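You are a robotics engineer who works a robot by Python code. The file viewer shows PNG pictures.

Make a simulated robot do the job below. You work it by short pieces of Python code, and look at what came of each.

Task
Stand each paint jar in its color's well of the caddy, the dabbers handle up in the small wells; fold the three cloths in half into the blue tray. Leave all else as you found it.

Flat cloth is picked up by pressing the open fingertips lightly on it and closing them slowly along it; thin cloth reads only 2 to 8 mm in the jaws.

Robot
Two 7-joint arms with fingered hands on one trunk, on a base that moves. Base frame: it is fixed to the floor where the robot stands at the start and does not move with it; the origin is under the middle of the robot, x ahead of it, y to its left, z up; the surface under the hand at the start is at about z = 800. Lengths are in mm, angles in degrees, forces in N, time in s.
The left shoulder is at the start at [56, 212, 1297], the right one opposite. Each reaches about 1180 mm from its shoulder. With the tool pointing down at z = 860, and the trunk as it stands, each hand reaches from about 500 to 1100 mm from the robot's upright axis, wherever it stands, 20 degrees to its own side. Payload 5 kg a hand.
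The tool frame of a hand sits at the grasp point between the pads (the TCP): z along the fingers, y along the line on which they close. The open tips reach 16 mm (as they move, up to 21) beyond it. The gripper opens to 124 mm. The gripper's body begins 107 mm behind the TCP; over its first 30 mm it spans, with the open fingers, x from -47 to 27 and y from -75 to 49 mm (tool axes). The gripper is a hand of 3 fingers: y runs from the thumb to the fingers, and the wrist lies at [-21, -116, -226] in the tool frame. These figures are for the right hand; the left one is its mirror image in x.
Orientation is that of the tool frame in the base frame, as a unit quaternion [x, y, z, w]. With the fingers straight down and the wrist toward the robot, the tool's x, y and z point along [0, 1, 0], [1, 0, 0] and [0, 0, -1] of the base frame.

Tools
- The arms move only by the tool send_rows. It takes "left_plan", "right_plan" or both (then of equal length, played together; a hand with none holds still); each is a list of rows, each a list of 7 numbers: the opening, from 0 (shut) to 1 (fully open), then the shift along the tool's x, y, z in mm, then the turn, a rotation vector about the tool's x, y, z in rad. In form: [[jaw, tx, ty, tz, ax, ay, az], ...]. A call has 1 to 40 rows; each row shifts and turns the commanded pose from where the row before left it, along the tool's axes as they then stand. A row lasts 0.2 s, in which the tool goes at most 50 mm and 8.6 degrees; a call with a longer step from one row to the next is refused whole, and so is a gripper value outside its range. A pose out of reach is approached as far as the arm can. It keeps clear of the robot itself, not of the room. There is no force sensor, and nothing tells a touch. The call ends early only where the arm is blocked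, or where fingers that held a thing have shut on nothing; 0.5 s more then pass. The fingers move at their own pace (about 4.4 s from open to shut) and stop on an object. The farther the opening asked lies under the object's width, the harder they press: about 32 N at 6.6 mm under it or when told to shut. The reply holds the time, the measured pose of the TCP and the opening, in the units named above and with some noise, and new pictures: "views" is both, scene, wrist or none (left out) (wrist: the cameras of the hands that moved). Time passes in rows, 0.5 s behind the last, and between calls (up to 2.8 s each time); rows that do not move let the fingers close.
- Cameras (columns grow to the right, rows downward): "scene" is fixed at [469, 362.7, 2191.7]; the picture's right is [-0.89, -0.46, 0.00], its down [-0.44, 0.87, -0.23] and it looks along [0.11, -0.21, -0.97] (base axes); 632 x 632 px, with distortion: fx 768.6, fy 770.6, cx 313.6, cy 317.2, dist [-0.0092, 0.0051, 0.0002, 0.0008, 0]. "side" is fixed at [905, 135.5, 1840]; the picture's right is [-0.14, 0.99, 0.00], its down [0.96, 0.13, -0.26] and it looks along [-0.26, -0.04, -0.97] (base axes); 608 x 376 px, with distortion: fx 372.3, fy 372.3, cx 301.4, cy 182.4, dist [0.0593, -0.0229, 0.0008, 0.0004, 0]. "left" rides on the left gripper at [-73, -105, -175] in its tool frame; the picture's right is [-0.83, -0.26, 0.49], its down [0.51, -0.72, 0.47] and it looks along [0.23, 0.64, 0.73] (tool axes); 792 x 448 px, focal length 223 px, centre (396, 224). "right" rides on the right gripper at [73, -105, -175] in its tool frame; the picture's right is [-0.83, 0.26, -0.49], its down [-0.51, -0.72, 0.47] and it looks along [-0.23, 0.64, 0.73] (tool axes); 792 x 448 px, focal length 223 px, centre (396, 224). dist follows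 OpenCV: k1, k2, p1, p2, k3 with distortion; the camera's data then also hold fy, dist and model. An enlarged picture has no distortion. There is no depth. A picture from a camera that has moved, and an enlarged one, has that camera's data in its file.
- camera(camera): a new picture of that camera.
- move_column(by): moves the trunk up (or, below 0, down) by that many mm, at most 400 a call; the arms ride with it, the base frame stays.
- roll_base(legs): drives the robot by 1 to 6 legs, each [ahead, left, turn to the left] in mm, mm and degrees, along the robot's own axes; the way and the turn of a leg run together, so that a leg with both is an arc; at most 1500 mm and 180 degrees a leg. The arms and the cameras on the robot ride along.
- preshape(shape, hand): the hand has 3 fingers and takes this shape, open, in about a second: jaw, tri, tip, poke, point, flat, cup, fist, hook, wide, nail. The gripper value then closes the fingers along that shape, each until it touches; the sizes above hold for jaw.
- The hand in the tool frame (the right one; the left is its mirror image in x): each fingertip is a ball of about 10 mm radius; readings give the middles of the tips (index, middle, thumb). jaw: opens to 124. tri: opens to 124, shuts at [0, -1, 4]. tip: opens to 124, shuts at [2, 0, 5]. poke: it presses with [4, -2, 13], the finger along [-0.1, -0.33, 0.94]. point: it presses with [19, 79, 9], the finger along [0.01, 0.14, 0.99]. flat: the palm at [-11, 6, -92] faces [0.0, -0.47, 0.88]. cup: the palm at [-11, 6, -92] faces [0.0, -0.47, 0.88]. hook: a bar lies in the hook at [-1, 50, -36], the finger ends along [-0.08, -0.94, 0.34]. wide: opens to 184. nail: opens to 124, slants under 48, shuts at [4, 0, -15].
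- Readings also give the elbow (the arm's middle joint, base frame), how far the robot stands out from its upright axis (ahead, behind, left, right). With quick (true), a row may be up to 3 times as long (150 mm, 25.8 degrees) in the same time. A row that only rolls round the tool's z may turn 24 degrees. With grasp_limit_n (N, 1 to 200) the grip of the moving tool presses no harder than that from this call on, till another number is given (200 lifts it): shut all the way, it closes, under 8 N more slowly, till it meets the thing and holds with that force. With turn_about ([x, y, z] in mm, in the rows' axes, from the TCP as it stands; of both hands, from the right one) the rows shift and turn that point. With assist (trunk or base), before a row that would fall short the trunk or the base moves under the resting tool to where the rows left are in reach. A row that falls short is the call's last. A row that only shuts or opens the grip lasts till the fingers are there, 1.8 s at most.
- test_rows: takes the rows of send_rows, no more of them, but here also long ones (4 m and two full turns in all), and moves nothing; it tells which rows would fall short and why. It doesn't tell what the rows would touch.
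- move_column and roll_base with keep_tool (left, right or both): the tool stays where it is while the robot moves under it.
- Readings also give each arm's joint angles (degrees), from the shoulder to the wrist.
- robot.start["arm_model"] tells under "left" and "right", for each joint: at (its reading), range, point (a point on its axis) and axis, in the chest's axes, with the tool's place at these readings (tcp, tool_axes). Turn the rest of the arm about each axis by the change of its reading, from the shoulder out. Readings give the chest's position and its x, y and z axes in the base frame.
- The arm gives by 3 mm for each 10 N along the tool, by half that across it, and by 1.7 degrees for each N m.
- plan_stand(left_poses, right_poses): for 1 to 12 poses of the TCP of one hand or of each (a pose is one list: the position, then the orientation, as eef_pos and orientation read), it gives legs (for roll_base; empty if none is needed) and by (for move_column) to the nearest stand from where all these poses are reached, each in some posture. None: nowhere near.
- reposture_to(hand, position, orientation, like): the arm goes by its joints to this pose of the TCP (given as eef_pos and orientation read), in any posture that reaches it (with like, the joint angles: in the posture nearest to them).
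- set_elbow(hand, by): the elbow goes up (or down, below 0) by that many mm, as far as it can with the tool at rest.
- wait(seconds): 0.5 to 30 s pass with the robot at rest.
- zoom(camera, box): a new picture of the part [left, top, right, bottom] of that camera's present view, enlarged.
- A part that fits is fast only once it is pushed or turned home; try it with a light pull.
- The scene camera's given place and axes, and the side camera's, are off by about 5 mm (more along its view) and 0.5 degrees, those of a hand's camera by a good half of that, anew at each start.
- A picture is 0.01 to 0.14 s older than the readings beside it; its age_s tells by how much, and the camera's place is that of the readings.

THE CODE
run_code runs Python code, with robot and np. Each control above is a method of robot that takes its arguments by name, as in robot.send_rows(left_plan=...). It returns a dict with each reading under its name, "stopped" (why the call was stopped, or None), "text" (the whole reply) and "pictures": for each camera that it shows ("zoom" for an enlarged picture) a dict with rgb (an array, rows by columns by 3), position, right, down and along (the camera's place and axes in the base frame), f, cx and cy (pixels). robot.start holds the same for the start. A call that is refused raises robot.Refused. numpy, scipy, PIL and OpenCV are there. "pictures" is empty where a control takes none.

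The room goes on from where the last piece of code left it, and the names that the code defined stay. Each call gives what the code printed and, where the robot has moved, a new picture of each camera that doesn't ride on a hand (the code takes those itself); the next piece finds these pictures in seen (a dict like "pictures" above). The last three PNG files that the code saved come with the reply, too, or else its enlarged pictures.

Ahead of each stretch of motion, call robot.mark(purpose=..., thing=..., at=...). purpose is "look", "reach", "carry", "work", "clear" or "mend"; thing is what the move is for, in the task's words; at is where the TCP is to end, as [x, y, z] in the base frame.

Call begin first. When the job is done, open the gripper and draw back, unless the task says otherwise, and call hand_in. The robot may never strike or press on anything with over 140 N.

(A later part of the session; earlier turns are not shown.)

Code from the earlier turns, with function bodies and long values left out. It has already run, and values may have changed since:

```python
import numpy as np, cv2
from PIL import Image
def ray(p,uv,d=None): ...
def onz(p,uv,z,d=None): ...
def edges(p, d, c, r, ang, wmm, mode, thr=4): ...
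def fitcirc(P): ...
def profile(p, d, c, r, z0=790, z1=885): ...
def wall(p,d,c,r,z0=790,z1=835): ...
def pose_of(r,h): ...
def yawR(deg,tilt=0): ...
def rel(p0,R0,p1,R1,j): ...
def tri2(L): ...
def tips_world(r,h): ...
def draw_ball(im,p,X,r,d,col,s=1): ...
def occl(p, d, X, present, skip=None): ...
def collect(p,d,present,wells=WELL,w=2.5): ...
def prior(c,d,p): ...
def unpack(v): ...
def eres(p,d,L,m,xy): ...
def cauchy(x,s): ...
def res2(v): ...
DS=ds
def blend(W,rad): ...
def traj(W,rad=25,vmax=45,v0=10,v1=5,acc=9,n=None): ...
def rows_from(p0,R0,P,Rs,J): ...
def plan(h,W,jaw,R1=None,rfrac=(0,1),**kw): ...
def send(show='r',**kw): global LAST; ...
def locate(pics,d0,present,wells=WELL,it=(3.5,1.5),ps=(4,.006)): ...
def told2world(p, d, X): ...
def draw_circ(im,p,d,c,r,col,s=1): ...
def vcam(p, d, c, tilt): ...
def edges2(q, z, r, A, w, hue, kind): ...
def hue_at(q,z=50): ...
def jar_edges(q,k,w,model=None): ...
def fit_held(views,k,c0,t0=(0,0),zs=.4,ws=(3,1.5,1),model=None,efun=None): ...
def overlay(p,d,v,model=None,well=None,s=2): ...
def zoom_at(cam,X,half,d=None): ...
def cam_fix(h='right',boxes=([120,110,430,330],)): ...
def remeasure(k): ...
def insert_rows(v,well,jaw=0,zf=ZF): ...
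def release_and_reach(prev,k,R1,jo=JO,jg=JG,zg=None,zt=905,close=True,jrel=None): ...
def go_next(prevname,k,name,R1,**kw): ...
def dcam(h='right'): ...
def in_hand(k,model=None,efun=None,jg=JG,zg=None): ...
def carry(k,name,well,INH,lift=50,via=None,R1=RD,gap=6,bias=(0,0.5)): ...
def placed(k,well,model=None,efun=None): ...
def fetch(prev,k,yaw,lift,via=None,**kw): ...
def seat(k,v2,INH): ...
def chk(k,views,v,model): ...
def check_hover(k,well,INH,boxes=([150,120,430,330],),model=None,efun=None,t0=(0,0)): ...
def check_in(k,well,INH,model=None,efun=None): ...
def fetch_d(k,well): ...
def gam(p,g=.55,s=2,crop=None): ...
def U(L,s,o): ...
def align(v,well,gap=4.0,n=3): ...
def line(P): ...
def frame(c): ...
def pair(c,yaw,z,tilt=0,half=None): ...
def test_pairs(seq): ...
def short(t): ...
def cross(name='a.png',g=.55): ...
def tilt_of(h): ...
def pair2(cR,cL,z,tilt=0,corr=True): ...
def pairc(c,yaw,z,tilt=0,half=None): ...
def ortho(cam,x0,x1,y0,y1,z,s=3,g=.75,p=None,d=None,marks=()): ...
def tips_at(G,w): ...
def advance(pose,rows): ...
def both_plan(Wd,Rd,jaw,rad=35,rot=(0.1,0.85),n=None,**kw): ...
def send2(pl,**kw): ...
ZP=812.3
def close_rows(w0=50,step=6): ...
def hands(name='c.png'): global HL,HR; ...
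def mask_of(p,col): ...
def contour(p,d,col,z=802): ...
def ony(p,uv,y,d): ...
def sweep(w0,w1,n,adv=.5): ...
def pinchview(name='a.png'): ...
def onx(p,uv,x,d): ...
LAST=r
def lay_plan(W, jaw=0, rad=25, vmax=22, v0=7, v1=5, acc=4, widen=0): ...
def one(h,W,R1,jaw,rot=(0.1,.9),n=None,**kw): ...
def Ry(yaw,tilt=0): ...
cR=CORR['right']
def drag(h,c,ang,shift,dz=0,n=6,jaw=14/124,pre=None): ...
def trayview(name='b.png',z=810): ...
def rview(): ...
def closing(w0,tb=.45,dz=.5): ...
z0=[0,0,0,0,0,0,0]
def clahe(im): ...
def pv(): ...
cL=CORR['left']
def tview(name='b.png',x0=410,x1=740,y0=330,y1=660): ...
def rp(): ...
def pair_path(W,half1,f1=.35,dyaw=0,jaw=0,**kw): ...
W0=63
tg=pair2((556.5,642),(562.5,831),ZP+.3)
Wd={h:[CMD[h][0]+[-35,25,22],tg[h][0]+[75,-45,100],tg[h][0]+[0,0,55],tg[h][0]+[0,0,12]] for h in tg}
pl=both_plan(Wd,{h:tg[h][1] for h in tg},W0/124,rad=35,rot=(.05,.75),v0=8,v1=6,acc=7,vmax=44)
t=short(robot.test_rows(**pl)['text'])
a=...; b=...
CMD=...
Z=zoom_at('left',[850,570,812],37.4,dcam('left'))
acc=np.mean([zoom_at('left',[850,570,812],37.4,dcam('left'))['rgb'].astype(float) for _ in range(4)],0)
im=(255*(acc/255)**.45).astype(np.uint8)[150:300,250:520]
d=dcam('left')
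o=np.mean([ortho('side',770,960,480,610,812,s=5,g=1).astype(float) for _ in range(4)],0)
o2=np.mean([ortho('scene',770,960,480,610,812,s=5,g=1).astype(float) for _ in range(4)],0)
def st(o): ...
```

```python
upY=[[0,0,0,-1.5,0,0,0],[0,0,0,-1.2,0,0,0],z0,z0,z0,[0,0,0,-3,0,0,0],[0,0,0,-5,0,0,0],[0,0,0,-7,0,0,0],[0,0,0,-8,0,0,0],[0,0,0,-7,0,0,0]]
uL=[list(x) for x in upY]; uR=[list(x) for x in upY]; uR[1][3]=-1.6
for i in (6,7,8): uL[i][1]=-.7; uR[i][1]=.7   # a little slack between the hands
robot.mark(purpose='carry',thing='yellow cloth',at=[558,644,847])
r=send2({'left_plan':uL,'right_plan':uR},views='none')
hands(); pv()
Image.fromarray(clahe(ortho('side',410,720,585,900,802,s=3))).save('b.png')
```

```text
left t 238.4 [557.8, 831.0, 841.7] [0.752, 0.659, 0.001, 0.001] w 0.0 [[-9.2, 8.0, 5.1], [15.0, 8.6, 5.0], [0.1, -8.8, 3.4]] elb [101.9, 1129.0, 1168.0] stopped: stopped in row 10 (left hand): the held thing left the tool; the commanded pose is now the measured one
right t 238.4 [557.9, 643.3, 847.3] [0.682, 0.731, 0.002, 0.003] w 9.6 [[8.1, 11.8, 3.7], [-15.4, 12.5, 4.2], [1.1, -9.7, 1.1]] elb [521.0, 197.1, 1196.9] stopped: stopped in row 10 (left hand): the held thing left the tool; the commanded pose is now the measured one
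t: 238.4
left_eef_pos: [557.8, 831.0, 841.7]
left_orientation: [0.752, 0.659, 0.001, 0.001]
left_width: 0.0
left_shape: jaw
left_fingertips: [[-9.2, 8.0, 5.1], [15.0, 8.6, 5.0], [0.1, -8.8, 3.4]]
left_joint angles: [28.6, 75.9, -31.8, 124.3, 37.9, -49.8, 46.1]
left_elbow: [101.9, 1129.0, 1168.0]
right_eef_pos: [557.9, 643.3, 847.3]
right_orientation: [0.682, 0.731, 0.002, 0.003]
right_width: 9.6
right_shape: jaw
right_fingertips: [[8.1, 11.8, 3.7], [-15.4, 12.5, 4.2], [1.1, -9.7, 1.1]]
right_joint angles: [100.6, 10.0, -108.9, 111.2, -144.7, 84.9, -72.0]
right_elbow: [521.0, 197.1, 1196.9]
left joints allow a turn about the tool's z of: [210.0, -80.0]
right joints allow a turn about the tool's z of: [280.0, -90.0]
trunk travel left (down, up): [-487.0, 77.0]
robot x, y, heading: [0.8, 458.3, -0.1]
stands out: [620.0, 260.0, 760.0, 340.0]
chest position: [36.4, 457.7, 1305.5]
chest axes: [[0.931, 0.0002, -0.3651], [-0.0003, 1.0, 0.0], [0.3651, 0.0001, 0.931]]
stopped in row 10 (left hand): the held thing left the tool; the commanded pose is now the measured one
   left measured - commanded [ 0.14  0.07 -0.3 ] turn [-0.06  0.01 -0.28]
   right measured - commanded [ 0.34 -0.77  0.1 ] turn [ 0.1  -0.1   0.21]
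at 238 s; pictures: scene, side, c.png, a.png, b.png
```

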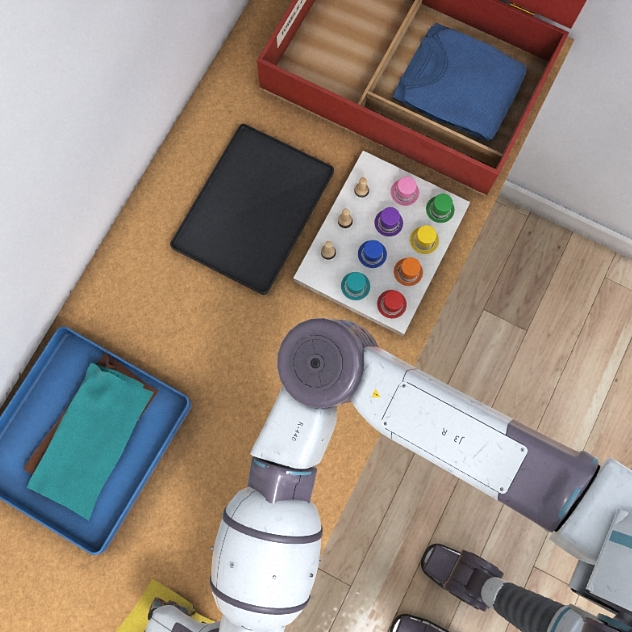

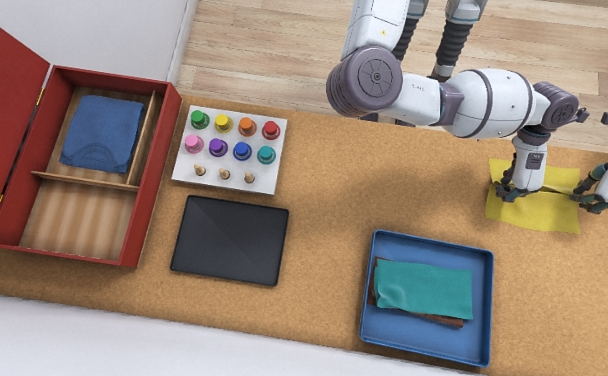

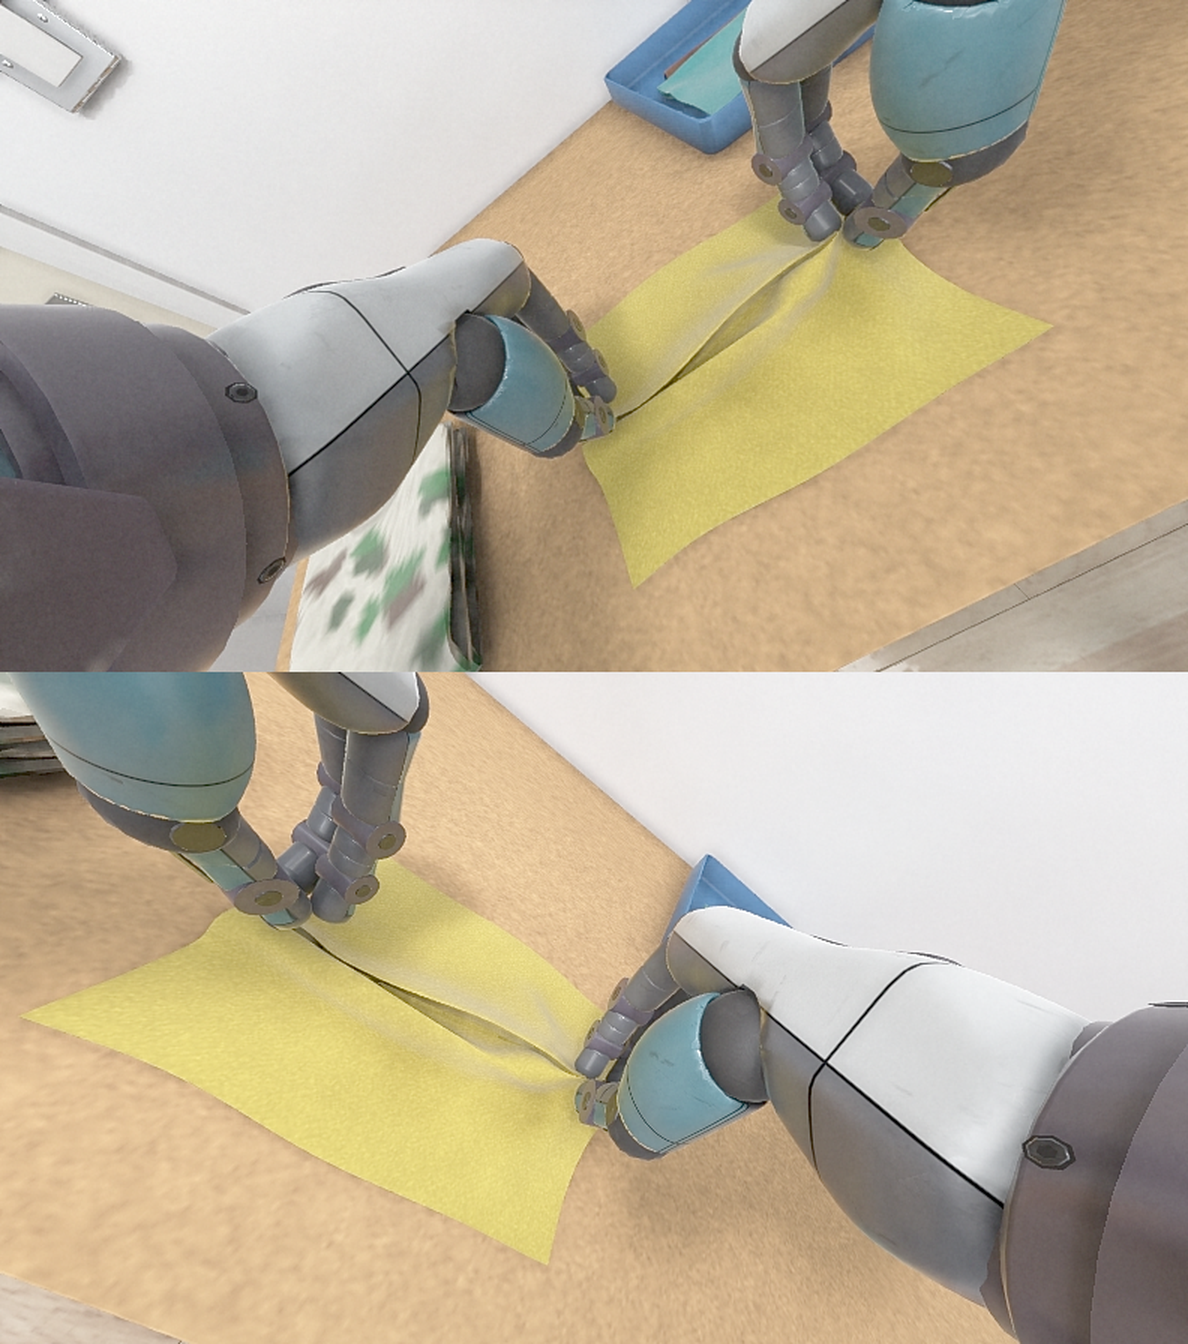

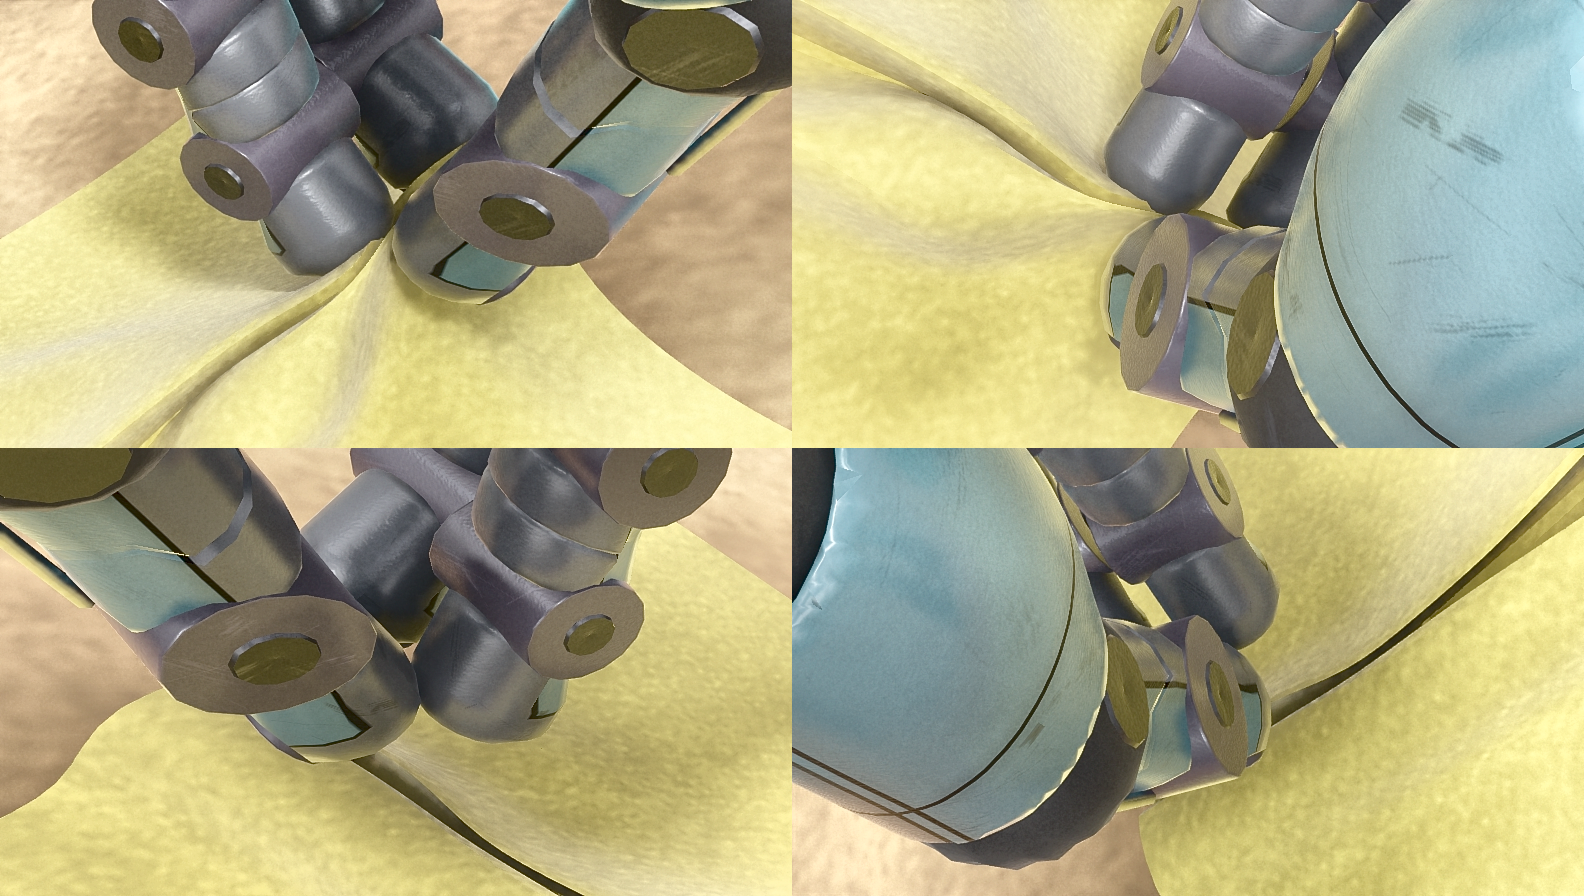

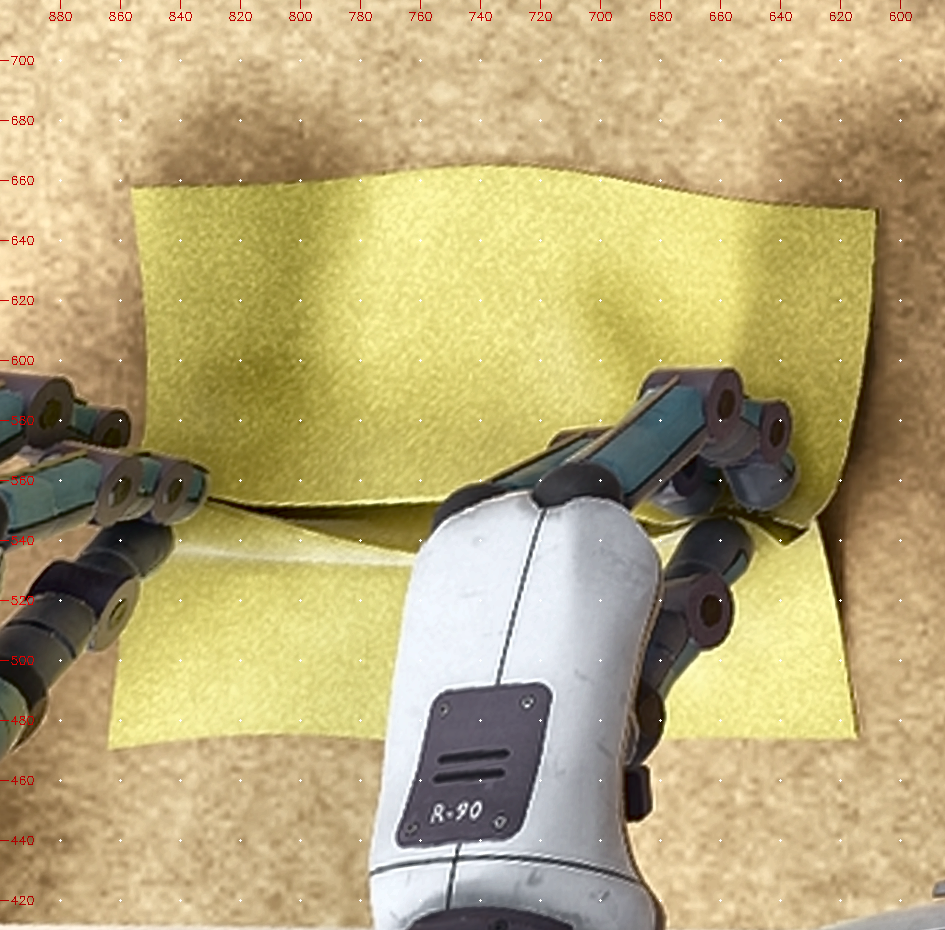

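```python
CMD={h:pose_of(LAST,h) for h in CMD}
robot.mark(purpose='mend',thing='yellow cloth',at=[558,831,845])
r=send2({'left_plan':[[34/124,0,0,-1,0,0,0]]*4},views='none')
PR=zoom_at('right',[558,835,815],45,dcam('right')); PL=zoom_at('left',[558,820,815],50,dcam('left')); PD=zoom_at('side',[558,830,812],31.5,DS['D'])
Image.fromarray(np.vstack([clahe(gam(PR,1,1)),clahe(gam(PL,1,1))])).resize((1584,1792),Image.LANCZOS).save('a.png')
Image.fromarray(clahe(gam(PD,1,2))).save('b.png')
```

```text
left t 240.4 [557.7, 830.6, 845.9] [0.752, 0.659, 0.001, 0.001] w 32.6 [[-8.4, 25.7, 4.9], [14.7, 26.7, 5.3], [0.7, -28.1, 4.5]] elb [102.0, 1129.9, 1171.0] stopped: None
   left measured - commanded [-0.09 -0.4   0.2 ] turn [0. 0. 0.]
at 240 s; pictures: scene, side, a.png, b.png
```

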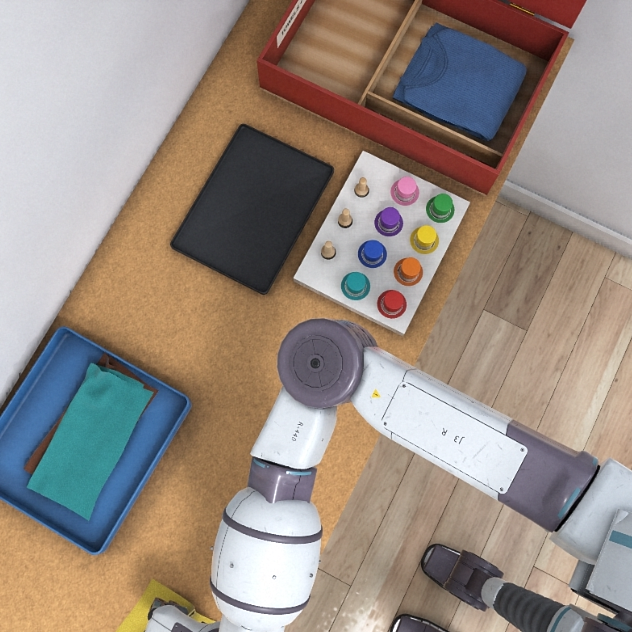

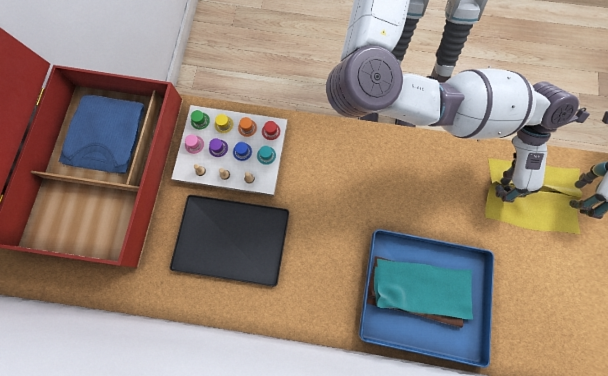

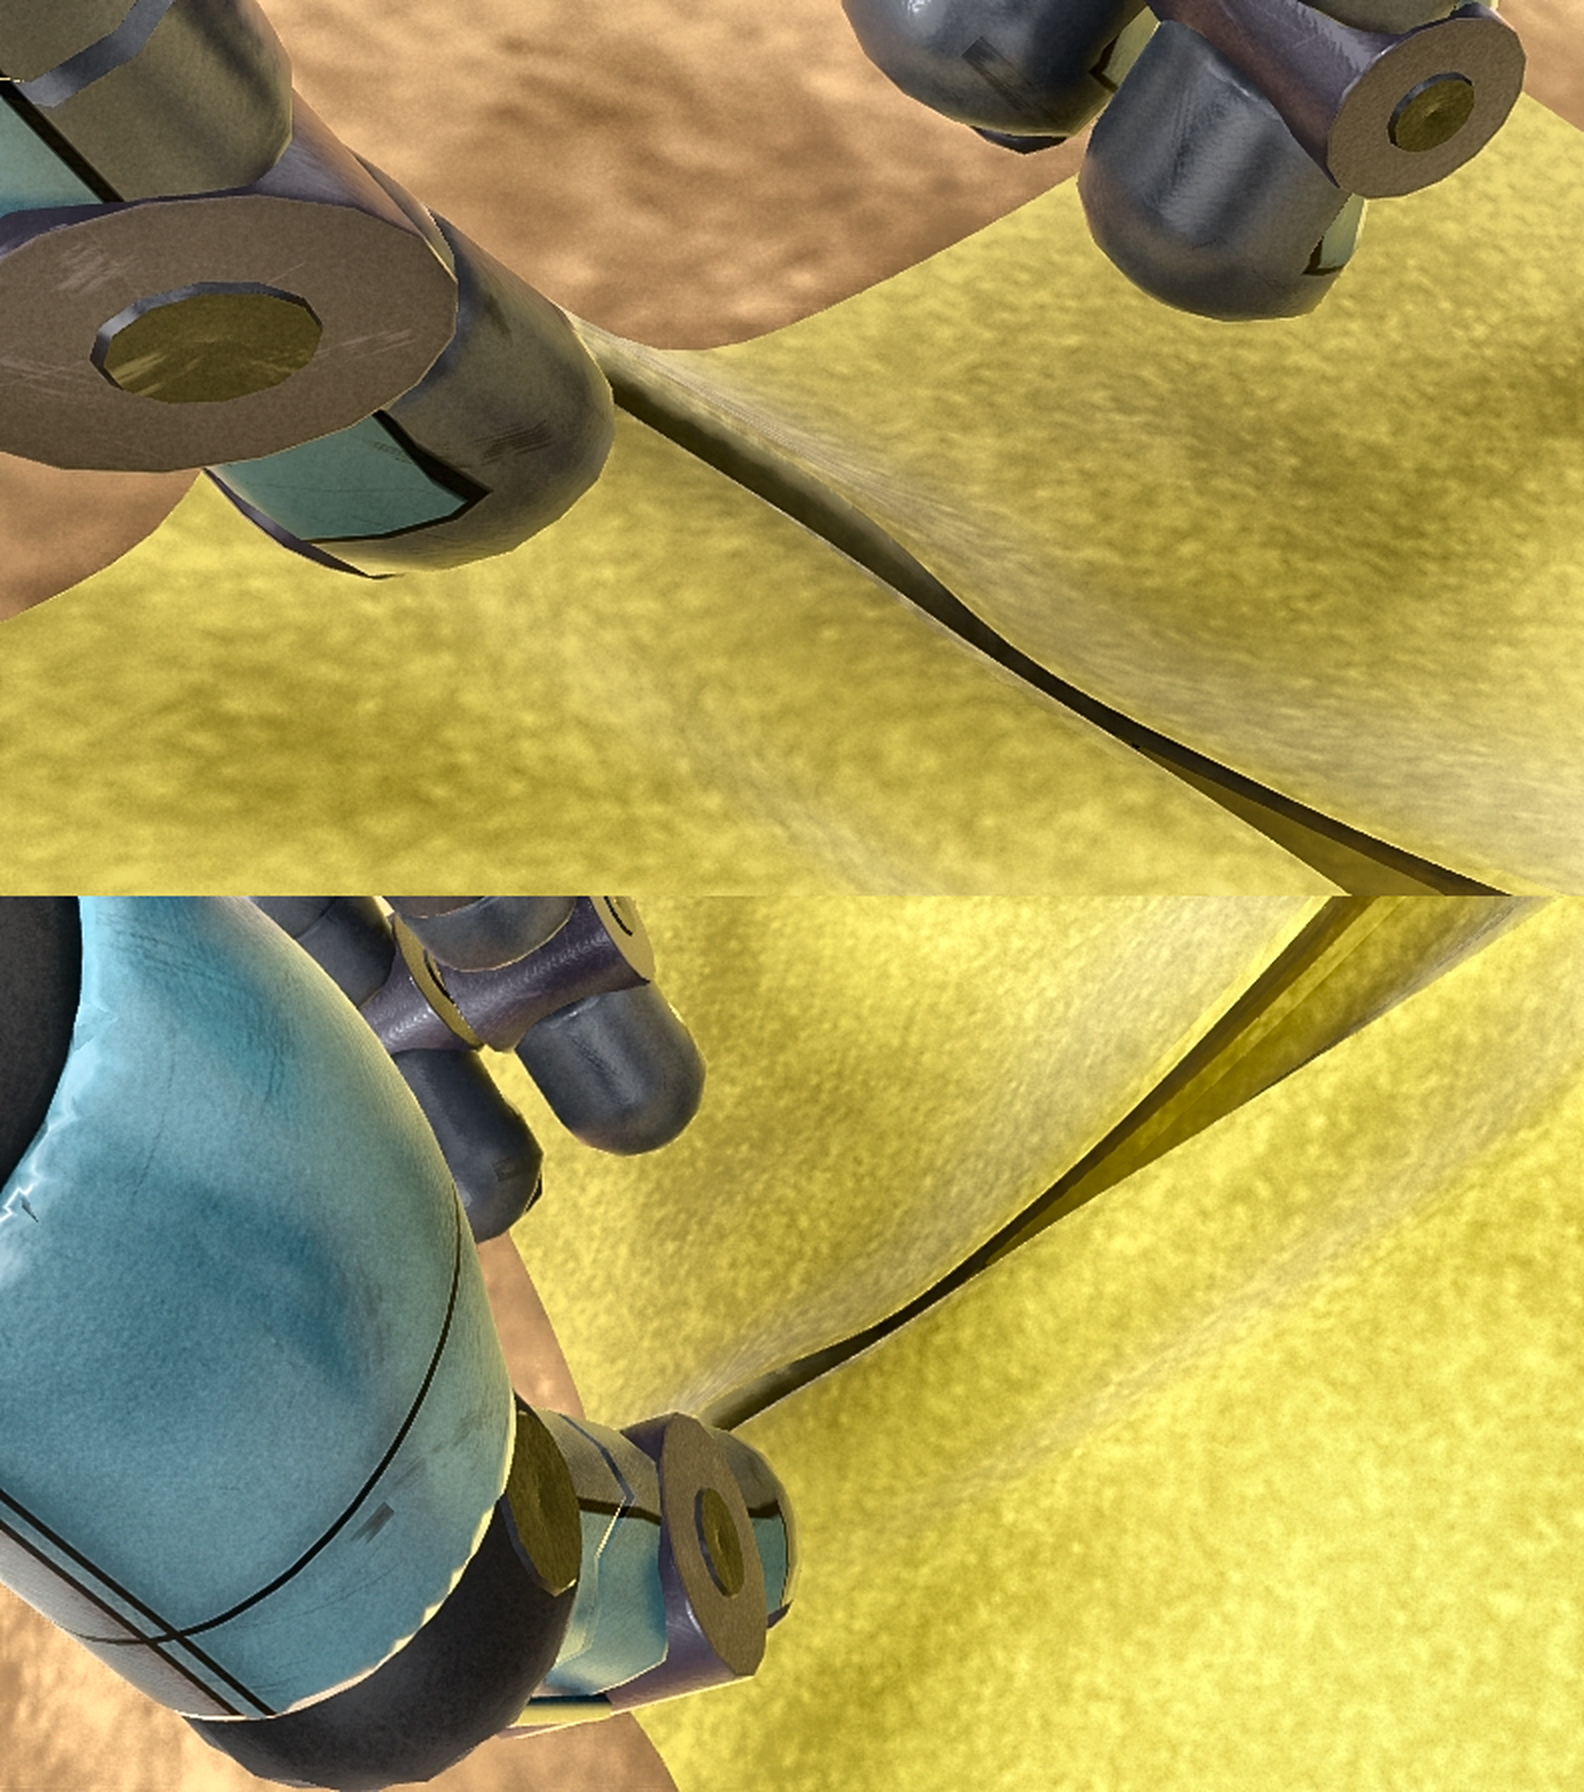

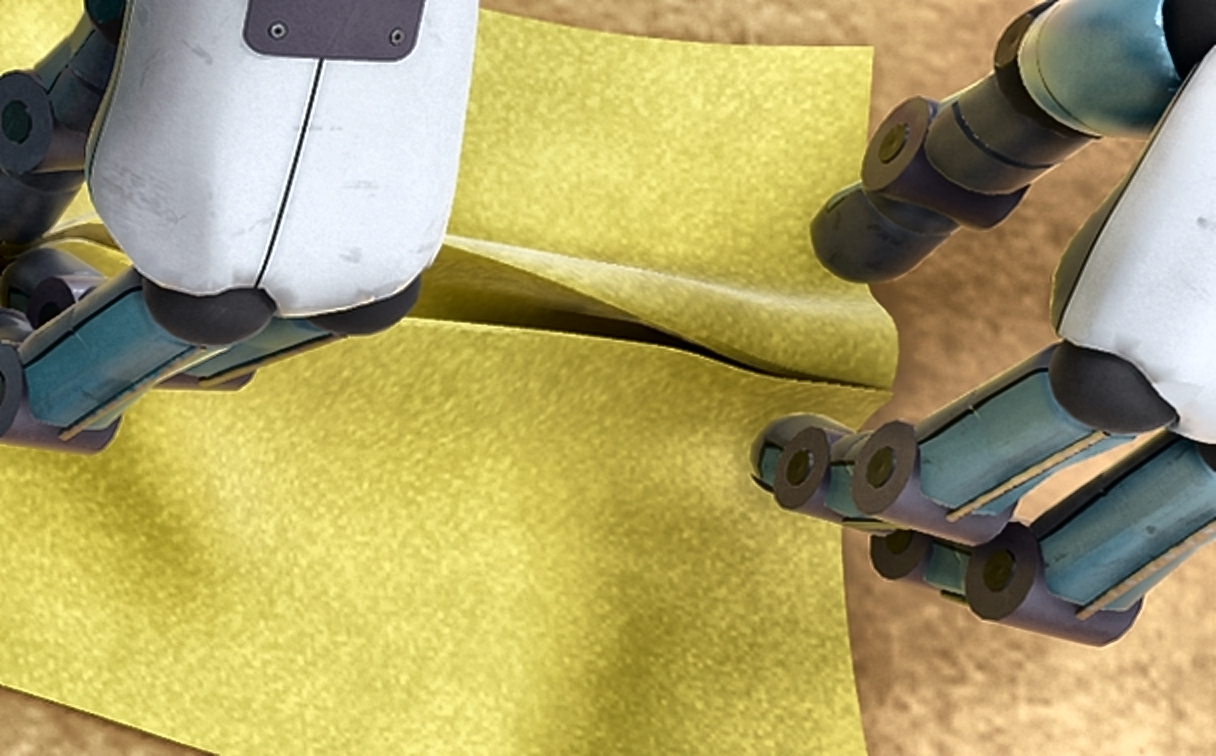

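```python
def ony(p,uv,y,d):
    C,D=ray(p,uv,d); D=D[0]; return C+D*(y-C[1])/D[1]
for n_,uv in (('NL',(873,46)),('foot',(868,287)),('shoulder',(896,325)),('top',(897,360)),('crease',(892,389)),('far',(865,420)),('edge',(843,545))):
    uv=np.array(uv)/2; print(n_,onz(PD,uv,802,DS['D'])[0].round(1),[ony(PD,uv,y,DS['D']).round(1) for y in (854,858)])
# crease line: far lip, left camera points matched to right-camera curve
cl_=np.array([(720,1412),(800,1365),(880,1322),(960,1268),(1050,1185),(1150,1090),(1250,985),(1330,900)],float); cl_[:,1]-=896; cl_/=2
cr_=np.array([(600,352),(680,398),(780,462),(860,515),(940,580),(1010,642),(1130,715),(1300,790),(1510,893)],float)/2
tt=np.linspace(0,len(cr_)-1,200); cr2=np.c_[np.interp(tt,range(len(cr_)),cr_[:,0]),np.interp(tt,range(len(cr_)),cr_[:,1])]
cd_=np.array([(892,389),(780,378),(690,350),(600,335),(500,323),(420,318)],float)/2
tt=np.linspace(0,len(cd_)-1,200); cd2=np.c_[np.interp(tt,range(len(cd_)),cd_[:,0]),np.interp(tt,range(len(cd_)),cd_[:,1])]
for u in cl_:
    b=min((tri2([(PL,dcam('left'),u),(PD,DS['D'],v)]) for v in cd2),key=lambda t:t[1]); print(b[0].round(1),round(b[1],2))
```

```text
NL [469.7 863.6 802. ] [array([475.4, 854. , 815.5]), array([473. , 858. , 809.9])]
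foot [529.9 859.7 802. ] [array([532.8, 854. , 810.1]), array([530.7, 858. , 804.4])]
shoulder [538.2 865.7 802. ] [array([544.1, 854. , 818.5]), array([542.1, 858. , 812.9])]
top [546.7 865.6 802. ] [array([552.4, 854. , 818.3]), array([550.4, 858. , 812.7])]
crease [553.9 864.1 802. ] [array([558.8, 854. , 816.2]), array([556.8, 858. , 810.6])]
far [562.3 857.6 802. ] [array([564. , 854. , 807.1]), array([562.1, 858. , 801.4])]
edge [593.  851.2 802. ] [array([591.8, 854. , 798. ]), array([590.1, 858. , 792.2])]
[558.1 832.9 811.2] 0.11
[556.6 821.  812.4] 0.07
[554.9 809.7 812.8] 0.06
[554.6 798.1 813.1] 0.03
[555.3 783.6 815.8] 0.03
[556.5 767.8 818.4] 0.02
[558.4 751.9 821.6] 0.07
[559.9 740.4 825.9] 1.3
at 240 s; pictures: none, as the robot has not moved
```

```python
pl={}; J=32/124
for h,c,x0,y0,dx in (('left',cL,617,831,73),('right',cR,612,652,83)):
    e=CMD[h]; w=e[0]-c; R=e[1]
    P=[w+[0,0,.5*i] for i in range(1,5)]
    Q,_=traj([P[-1],np.array([x0,y0,846.]),np.array([x0,y0,822.])],rad=18,v0=6,v1=5,acc=4,vmax=18,n=7); P+=list(Q)[:7] if len(Q)==7 else list(Q)
    P+=[np.array([x0,y0,z]) for z in (818,815.9)]
    P+=[np.array([x0+dx*a,y0,815.9]) for a in (.05,.15,.29,.45,.61,.76,.88,.96,1)]
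    P+=[np.array([x0+dx,y0,821])]; Js=[J]*len(P)
    xm,ym={'left':(607,831),'right':(606,644)}[h]
    Q,_=traj([P[-1],np.array([x0+dx-8,y0,838.]),np.array([xm+10,ym,838.]),np.array([xm,ym,827.])],rad=12,v0=6,v1=4,acc=4,vmax=18,n=9); P+=list(Q)
    Js+=[J,J]+[48/124]*(len(Q)-2)
    pl[h+'_plan']=rows_from(*e,[p+c for p in P],[R]*len(P),Js); print(h,len(P))
t=short(robot.test_rows(**pl)['text']); print(t)
if t=='every row is in reach':
    robot.mark(purpose='mend',thing='yellow cloth',at=[607.5,644,829])
    r=send2(pl,views='none')
    if r['stopped']: CMD={h:pose_of(LAST,h) for h in CMD}
    hands(); Image.fromarray(clahe(ortho('side',440,770,585,900,802,s=3))).save('b.png')
```

```text
left 32
right 32
every row is in reach
left t 248.1 [603.0, 832.7, 823.6] [0.752, 0.659, 0.001, 0.001] w 45.8 [[-8.5, 32.9, 4.9], [15.2, 32.3, 5.0], [0.3, -33.9, 3.6]] elb [125.0, 1109.8, 1120.0] stopped: None
right t 248.1 [606.9, 643.8, 829.2] [0.682, 0.731, 0.002, 0.003] w 47.1 [[8.6, 32.3, 4.5], [-15.8, 33.7, 4.6], [0.1, -34.4, 3.3]] elb [520.9, 196.2, 1195.9] stopped: None
   left measured - commanded [ 0.5 -0.3  0.5] turn [0. 0. 0.]
   right measured - commanded [-0.6 -0.2  0. ] turn [0. 0. 0.]
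at 248 s; pictures: scene, side, c.png, b.png
```

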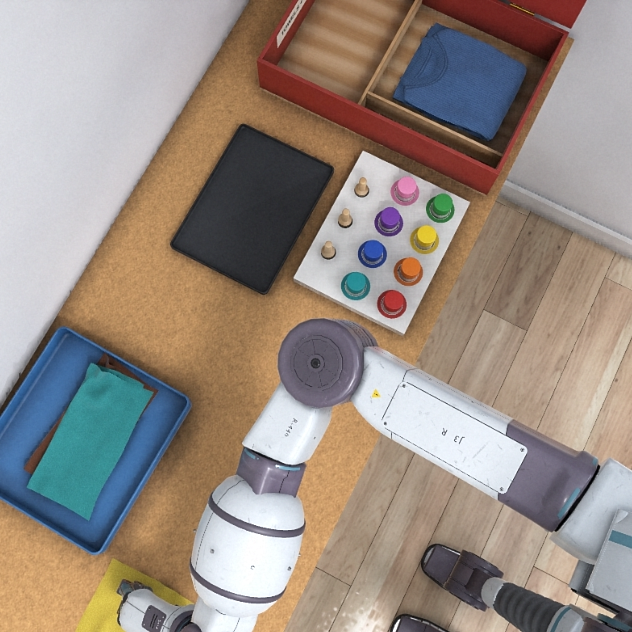

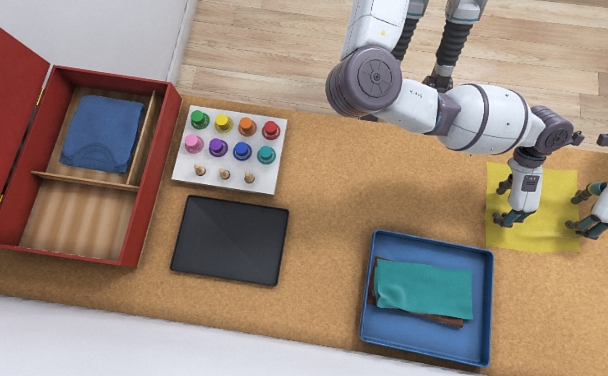

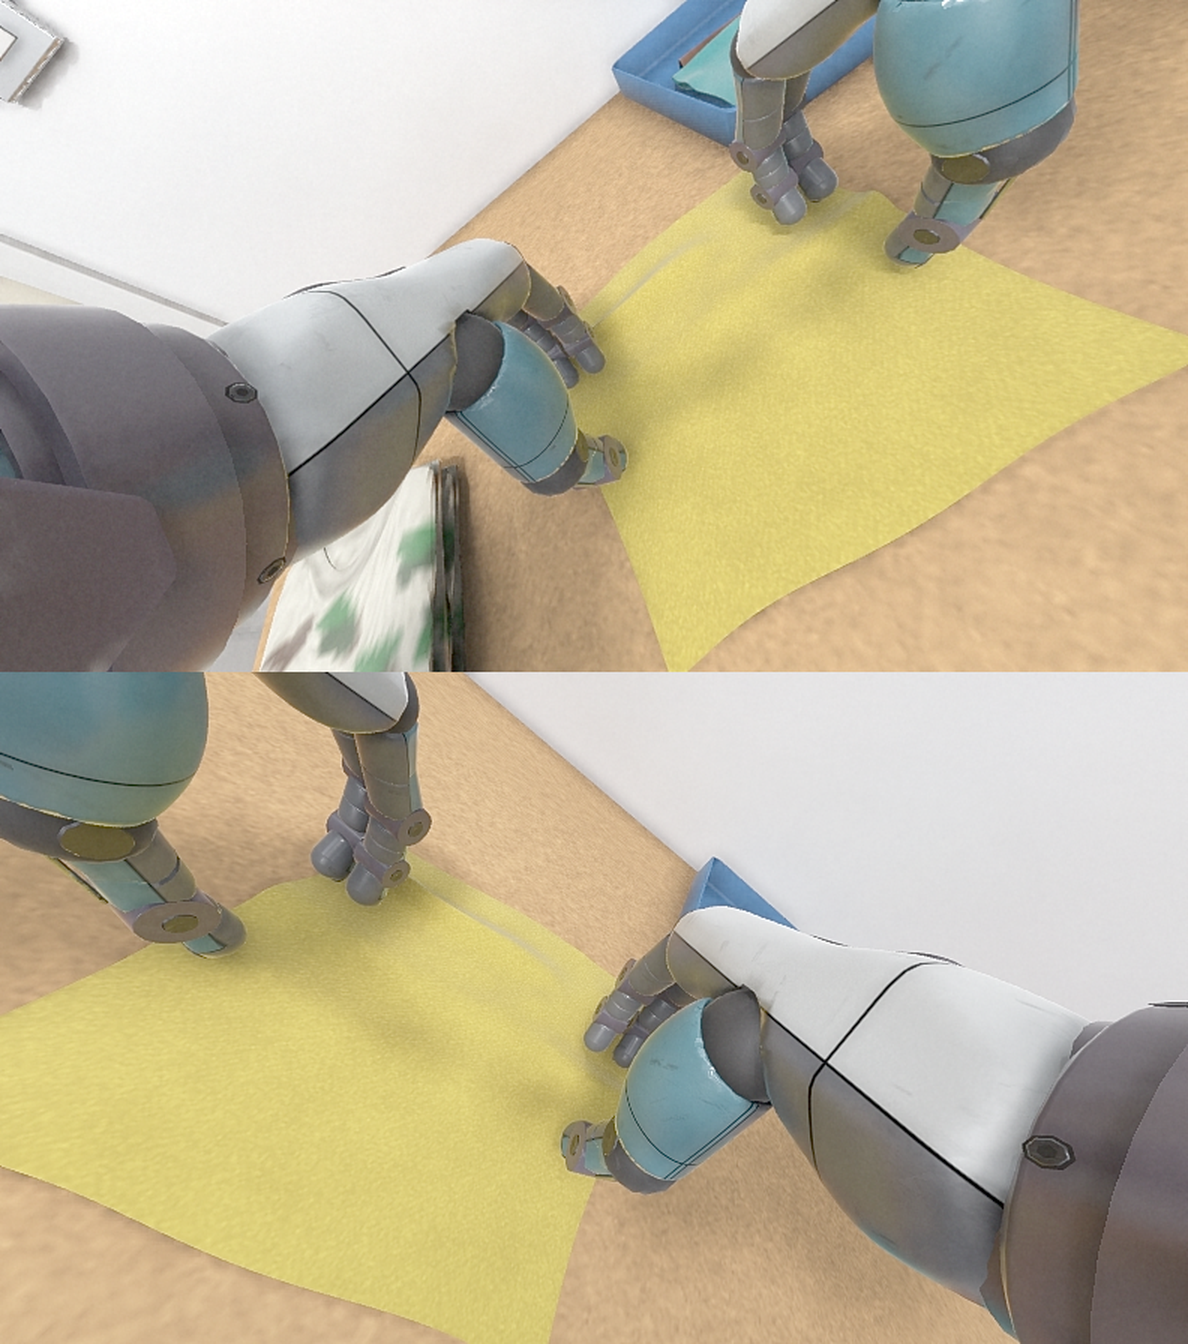

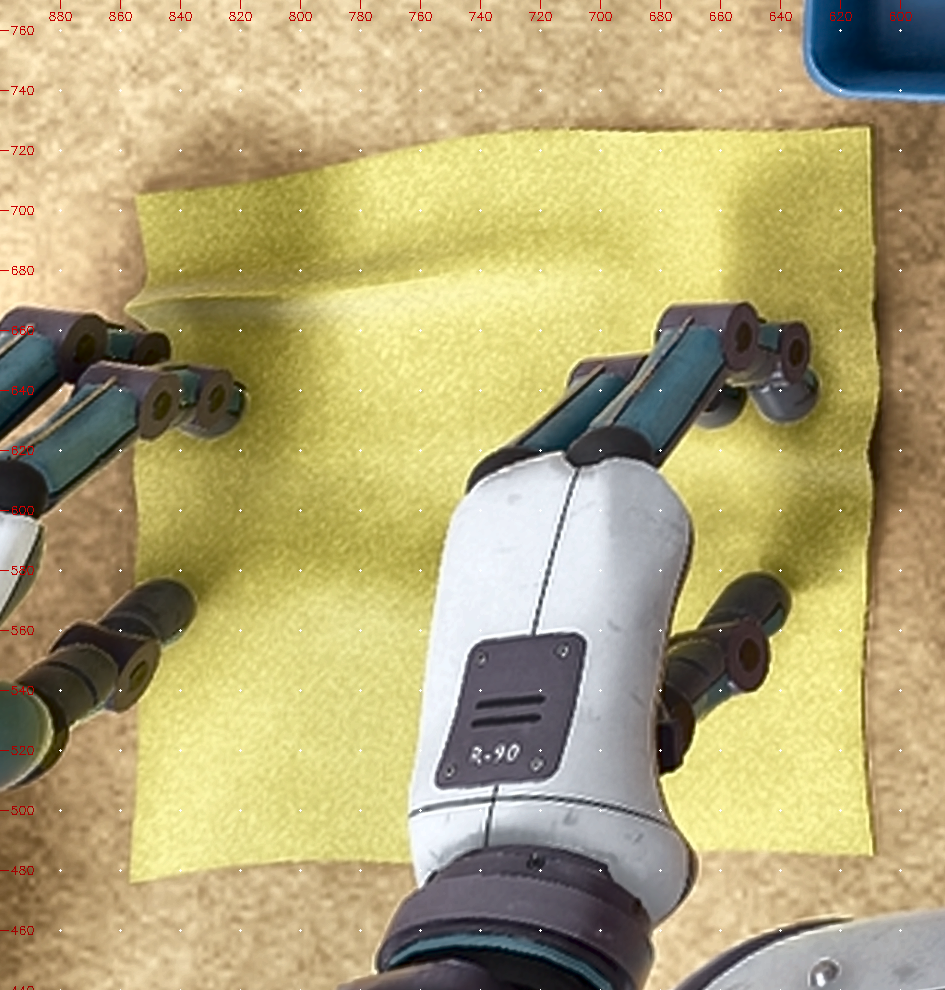

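```python
pl={}
for h,c,x,y,zp in (('left',cL,604.7,824,813.3),('right',cR,603.3,642,812.1)):
    e=CMD[h]; P=[np.array([x,y,z])+c for z in (821,816.5,zp+1.2,zp)]; P[0][:2]=(P[0][:2]*3+e[0][:2])/4
    pl[h+'_plan']=rows_from(*e,P,[e[1]]*4,[48/124]*4)+[[48/124,0,0,0,0,0,0]]+close_rows(48,5)
robot.mark(purpose='mend',thing='yellow cloth',at=[604.8,642,814.3])
r=send2(pl,views='none',grasp_limit_n=10)
if r['stopped']: CMD={h:pose_of(LAST,h) for h in CMD}
hands(); pv(); Image.fromarray(clahe(ortho('side',440,770,585,900,802,s=3))).save('b.png')
```

```text
left t 251.8 [600.6, 825.1, 812.2] [0.752, 0.659, 0.002, 0.003] w 19.6 [[-7.6, 13.1, 3.1], [14.5, 16.8, 3.3], [-1.9, -10.7, 1.2]] elb [125.0, 1104.9, 1110.0] stopped: None
right t 251.8 [604.7, 643.1, 816.8] [0.681, 0.732, 0.004, 0.004] w 21.4 [[7.8, 14.6, 3.1], [-15.6, 19.8, 3.8], [2.0, -11.4, -0.6]] elb [519.0, 196.9, 1188.1] stopped: None
   left measured - commanded [ 0.4 -0.9  2.8] turn [-0.25 -0.06 -0.  ]
   right measured - commanded [-0.1  1.1  2.5] turn [-0.25  0.07 -0.16]
at 252 s; pictures: scene, side, c.png, a.png, b.png
```

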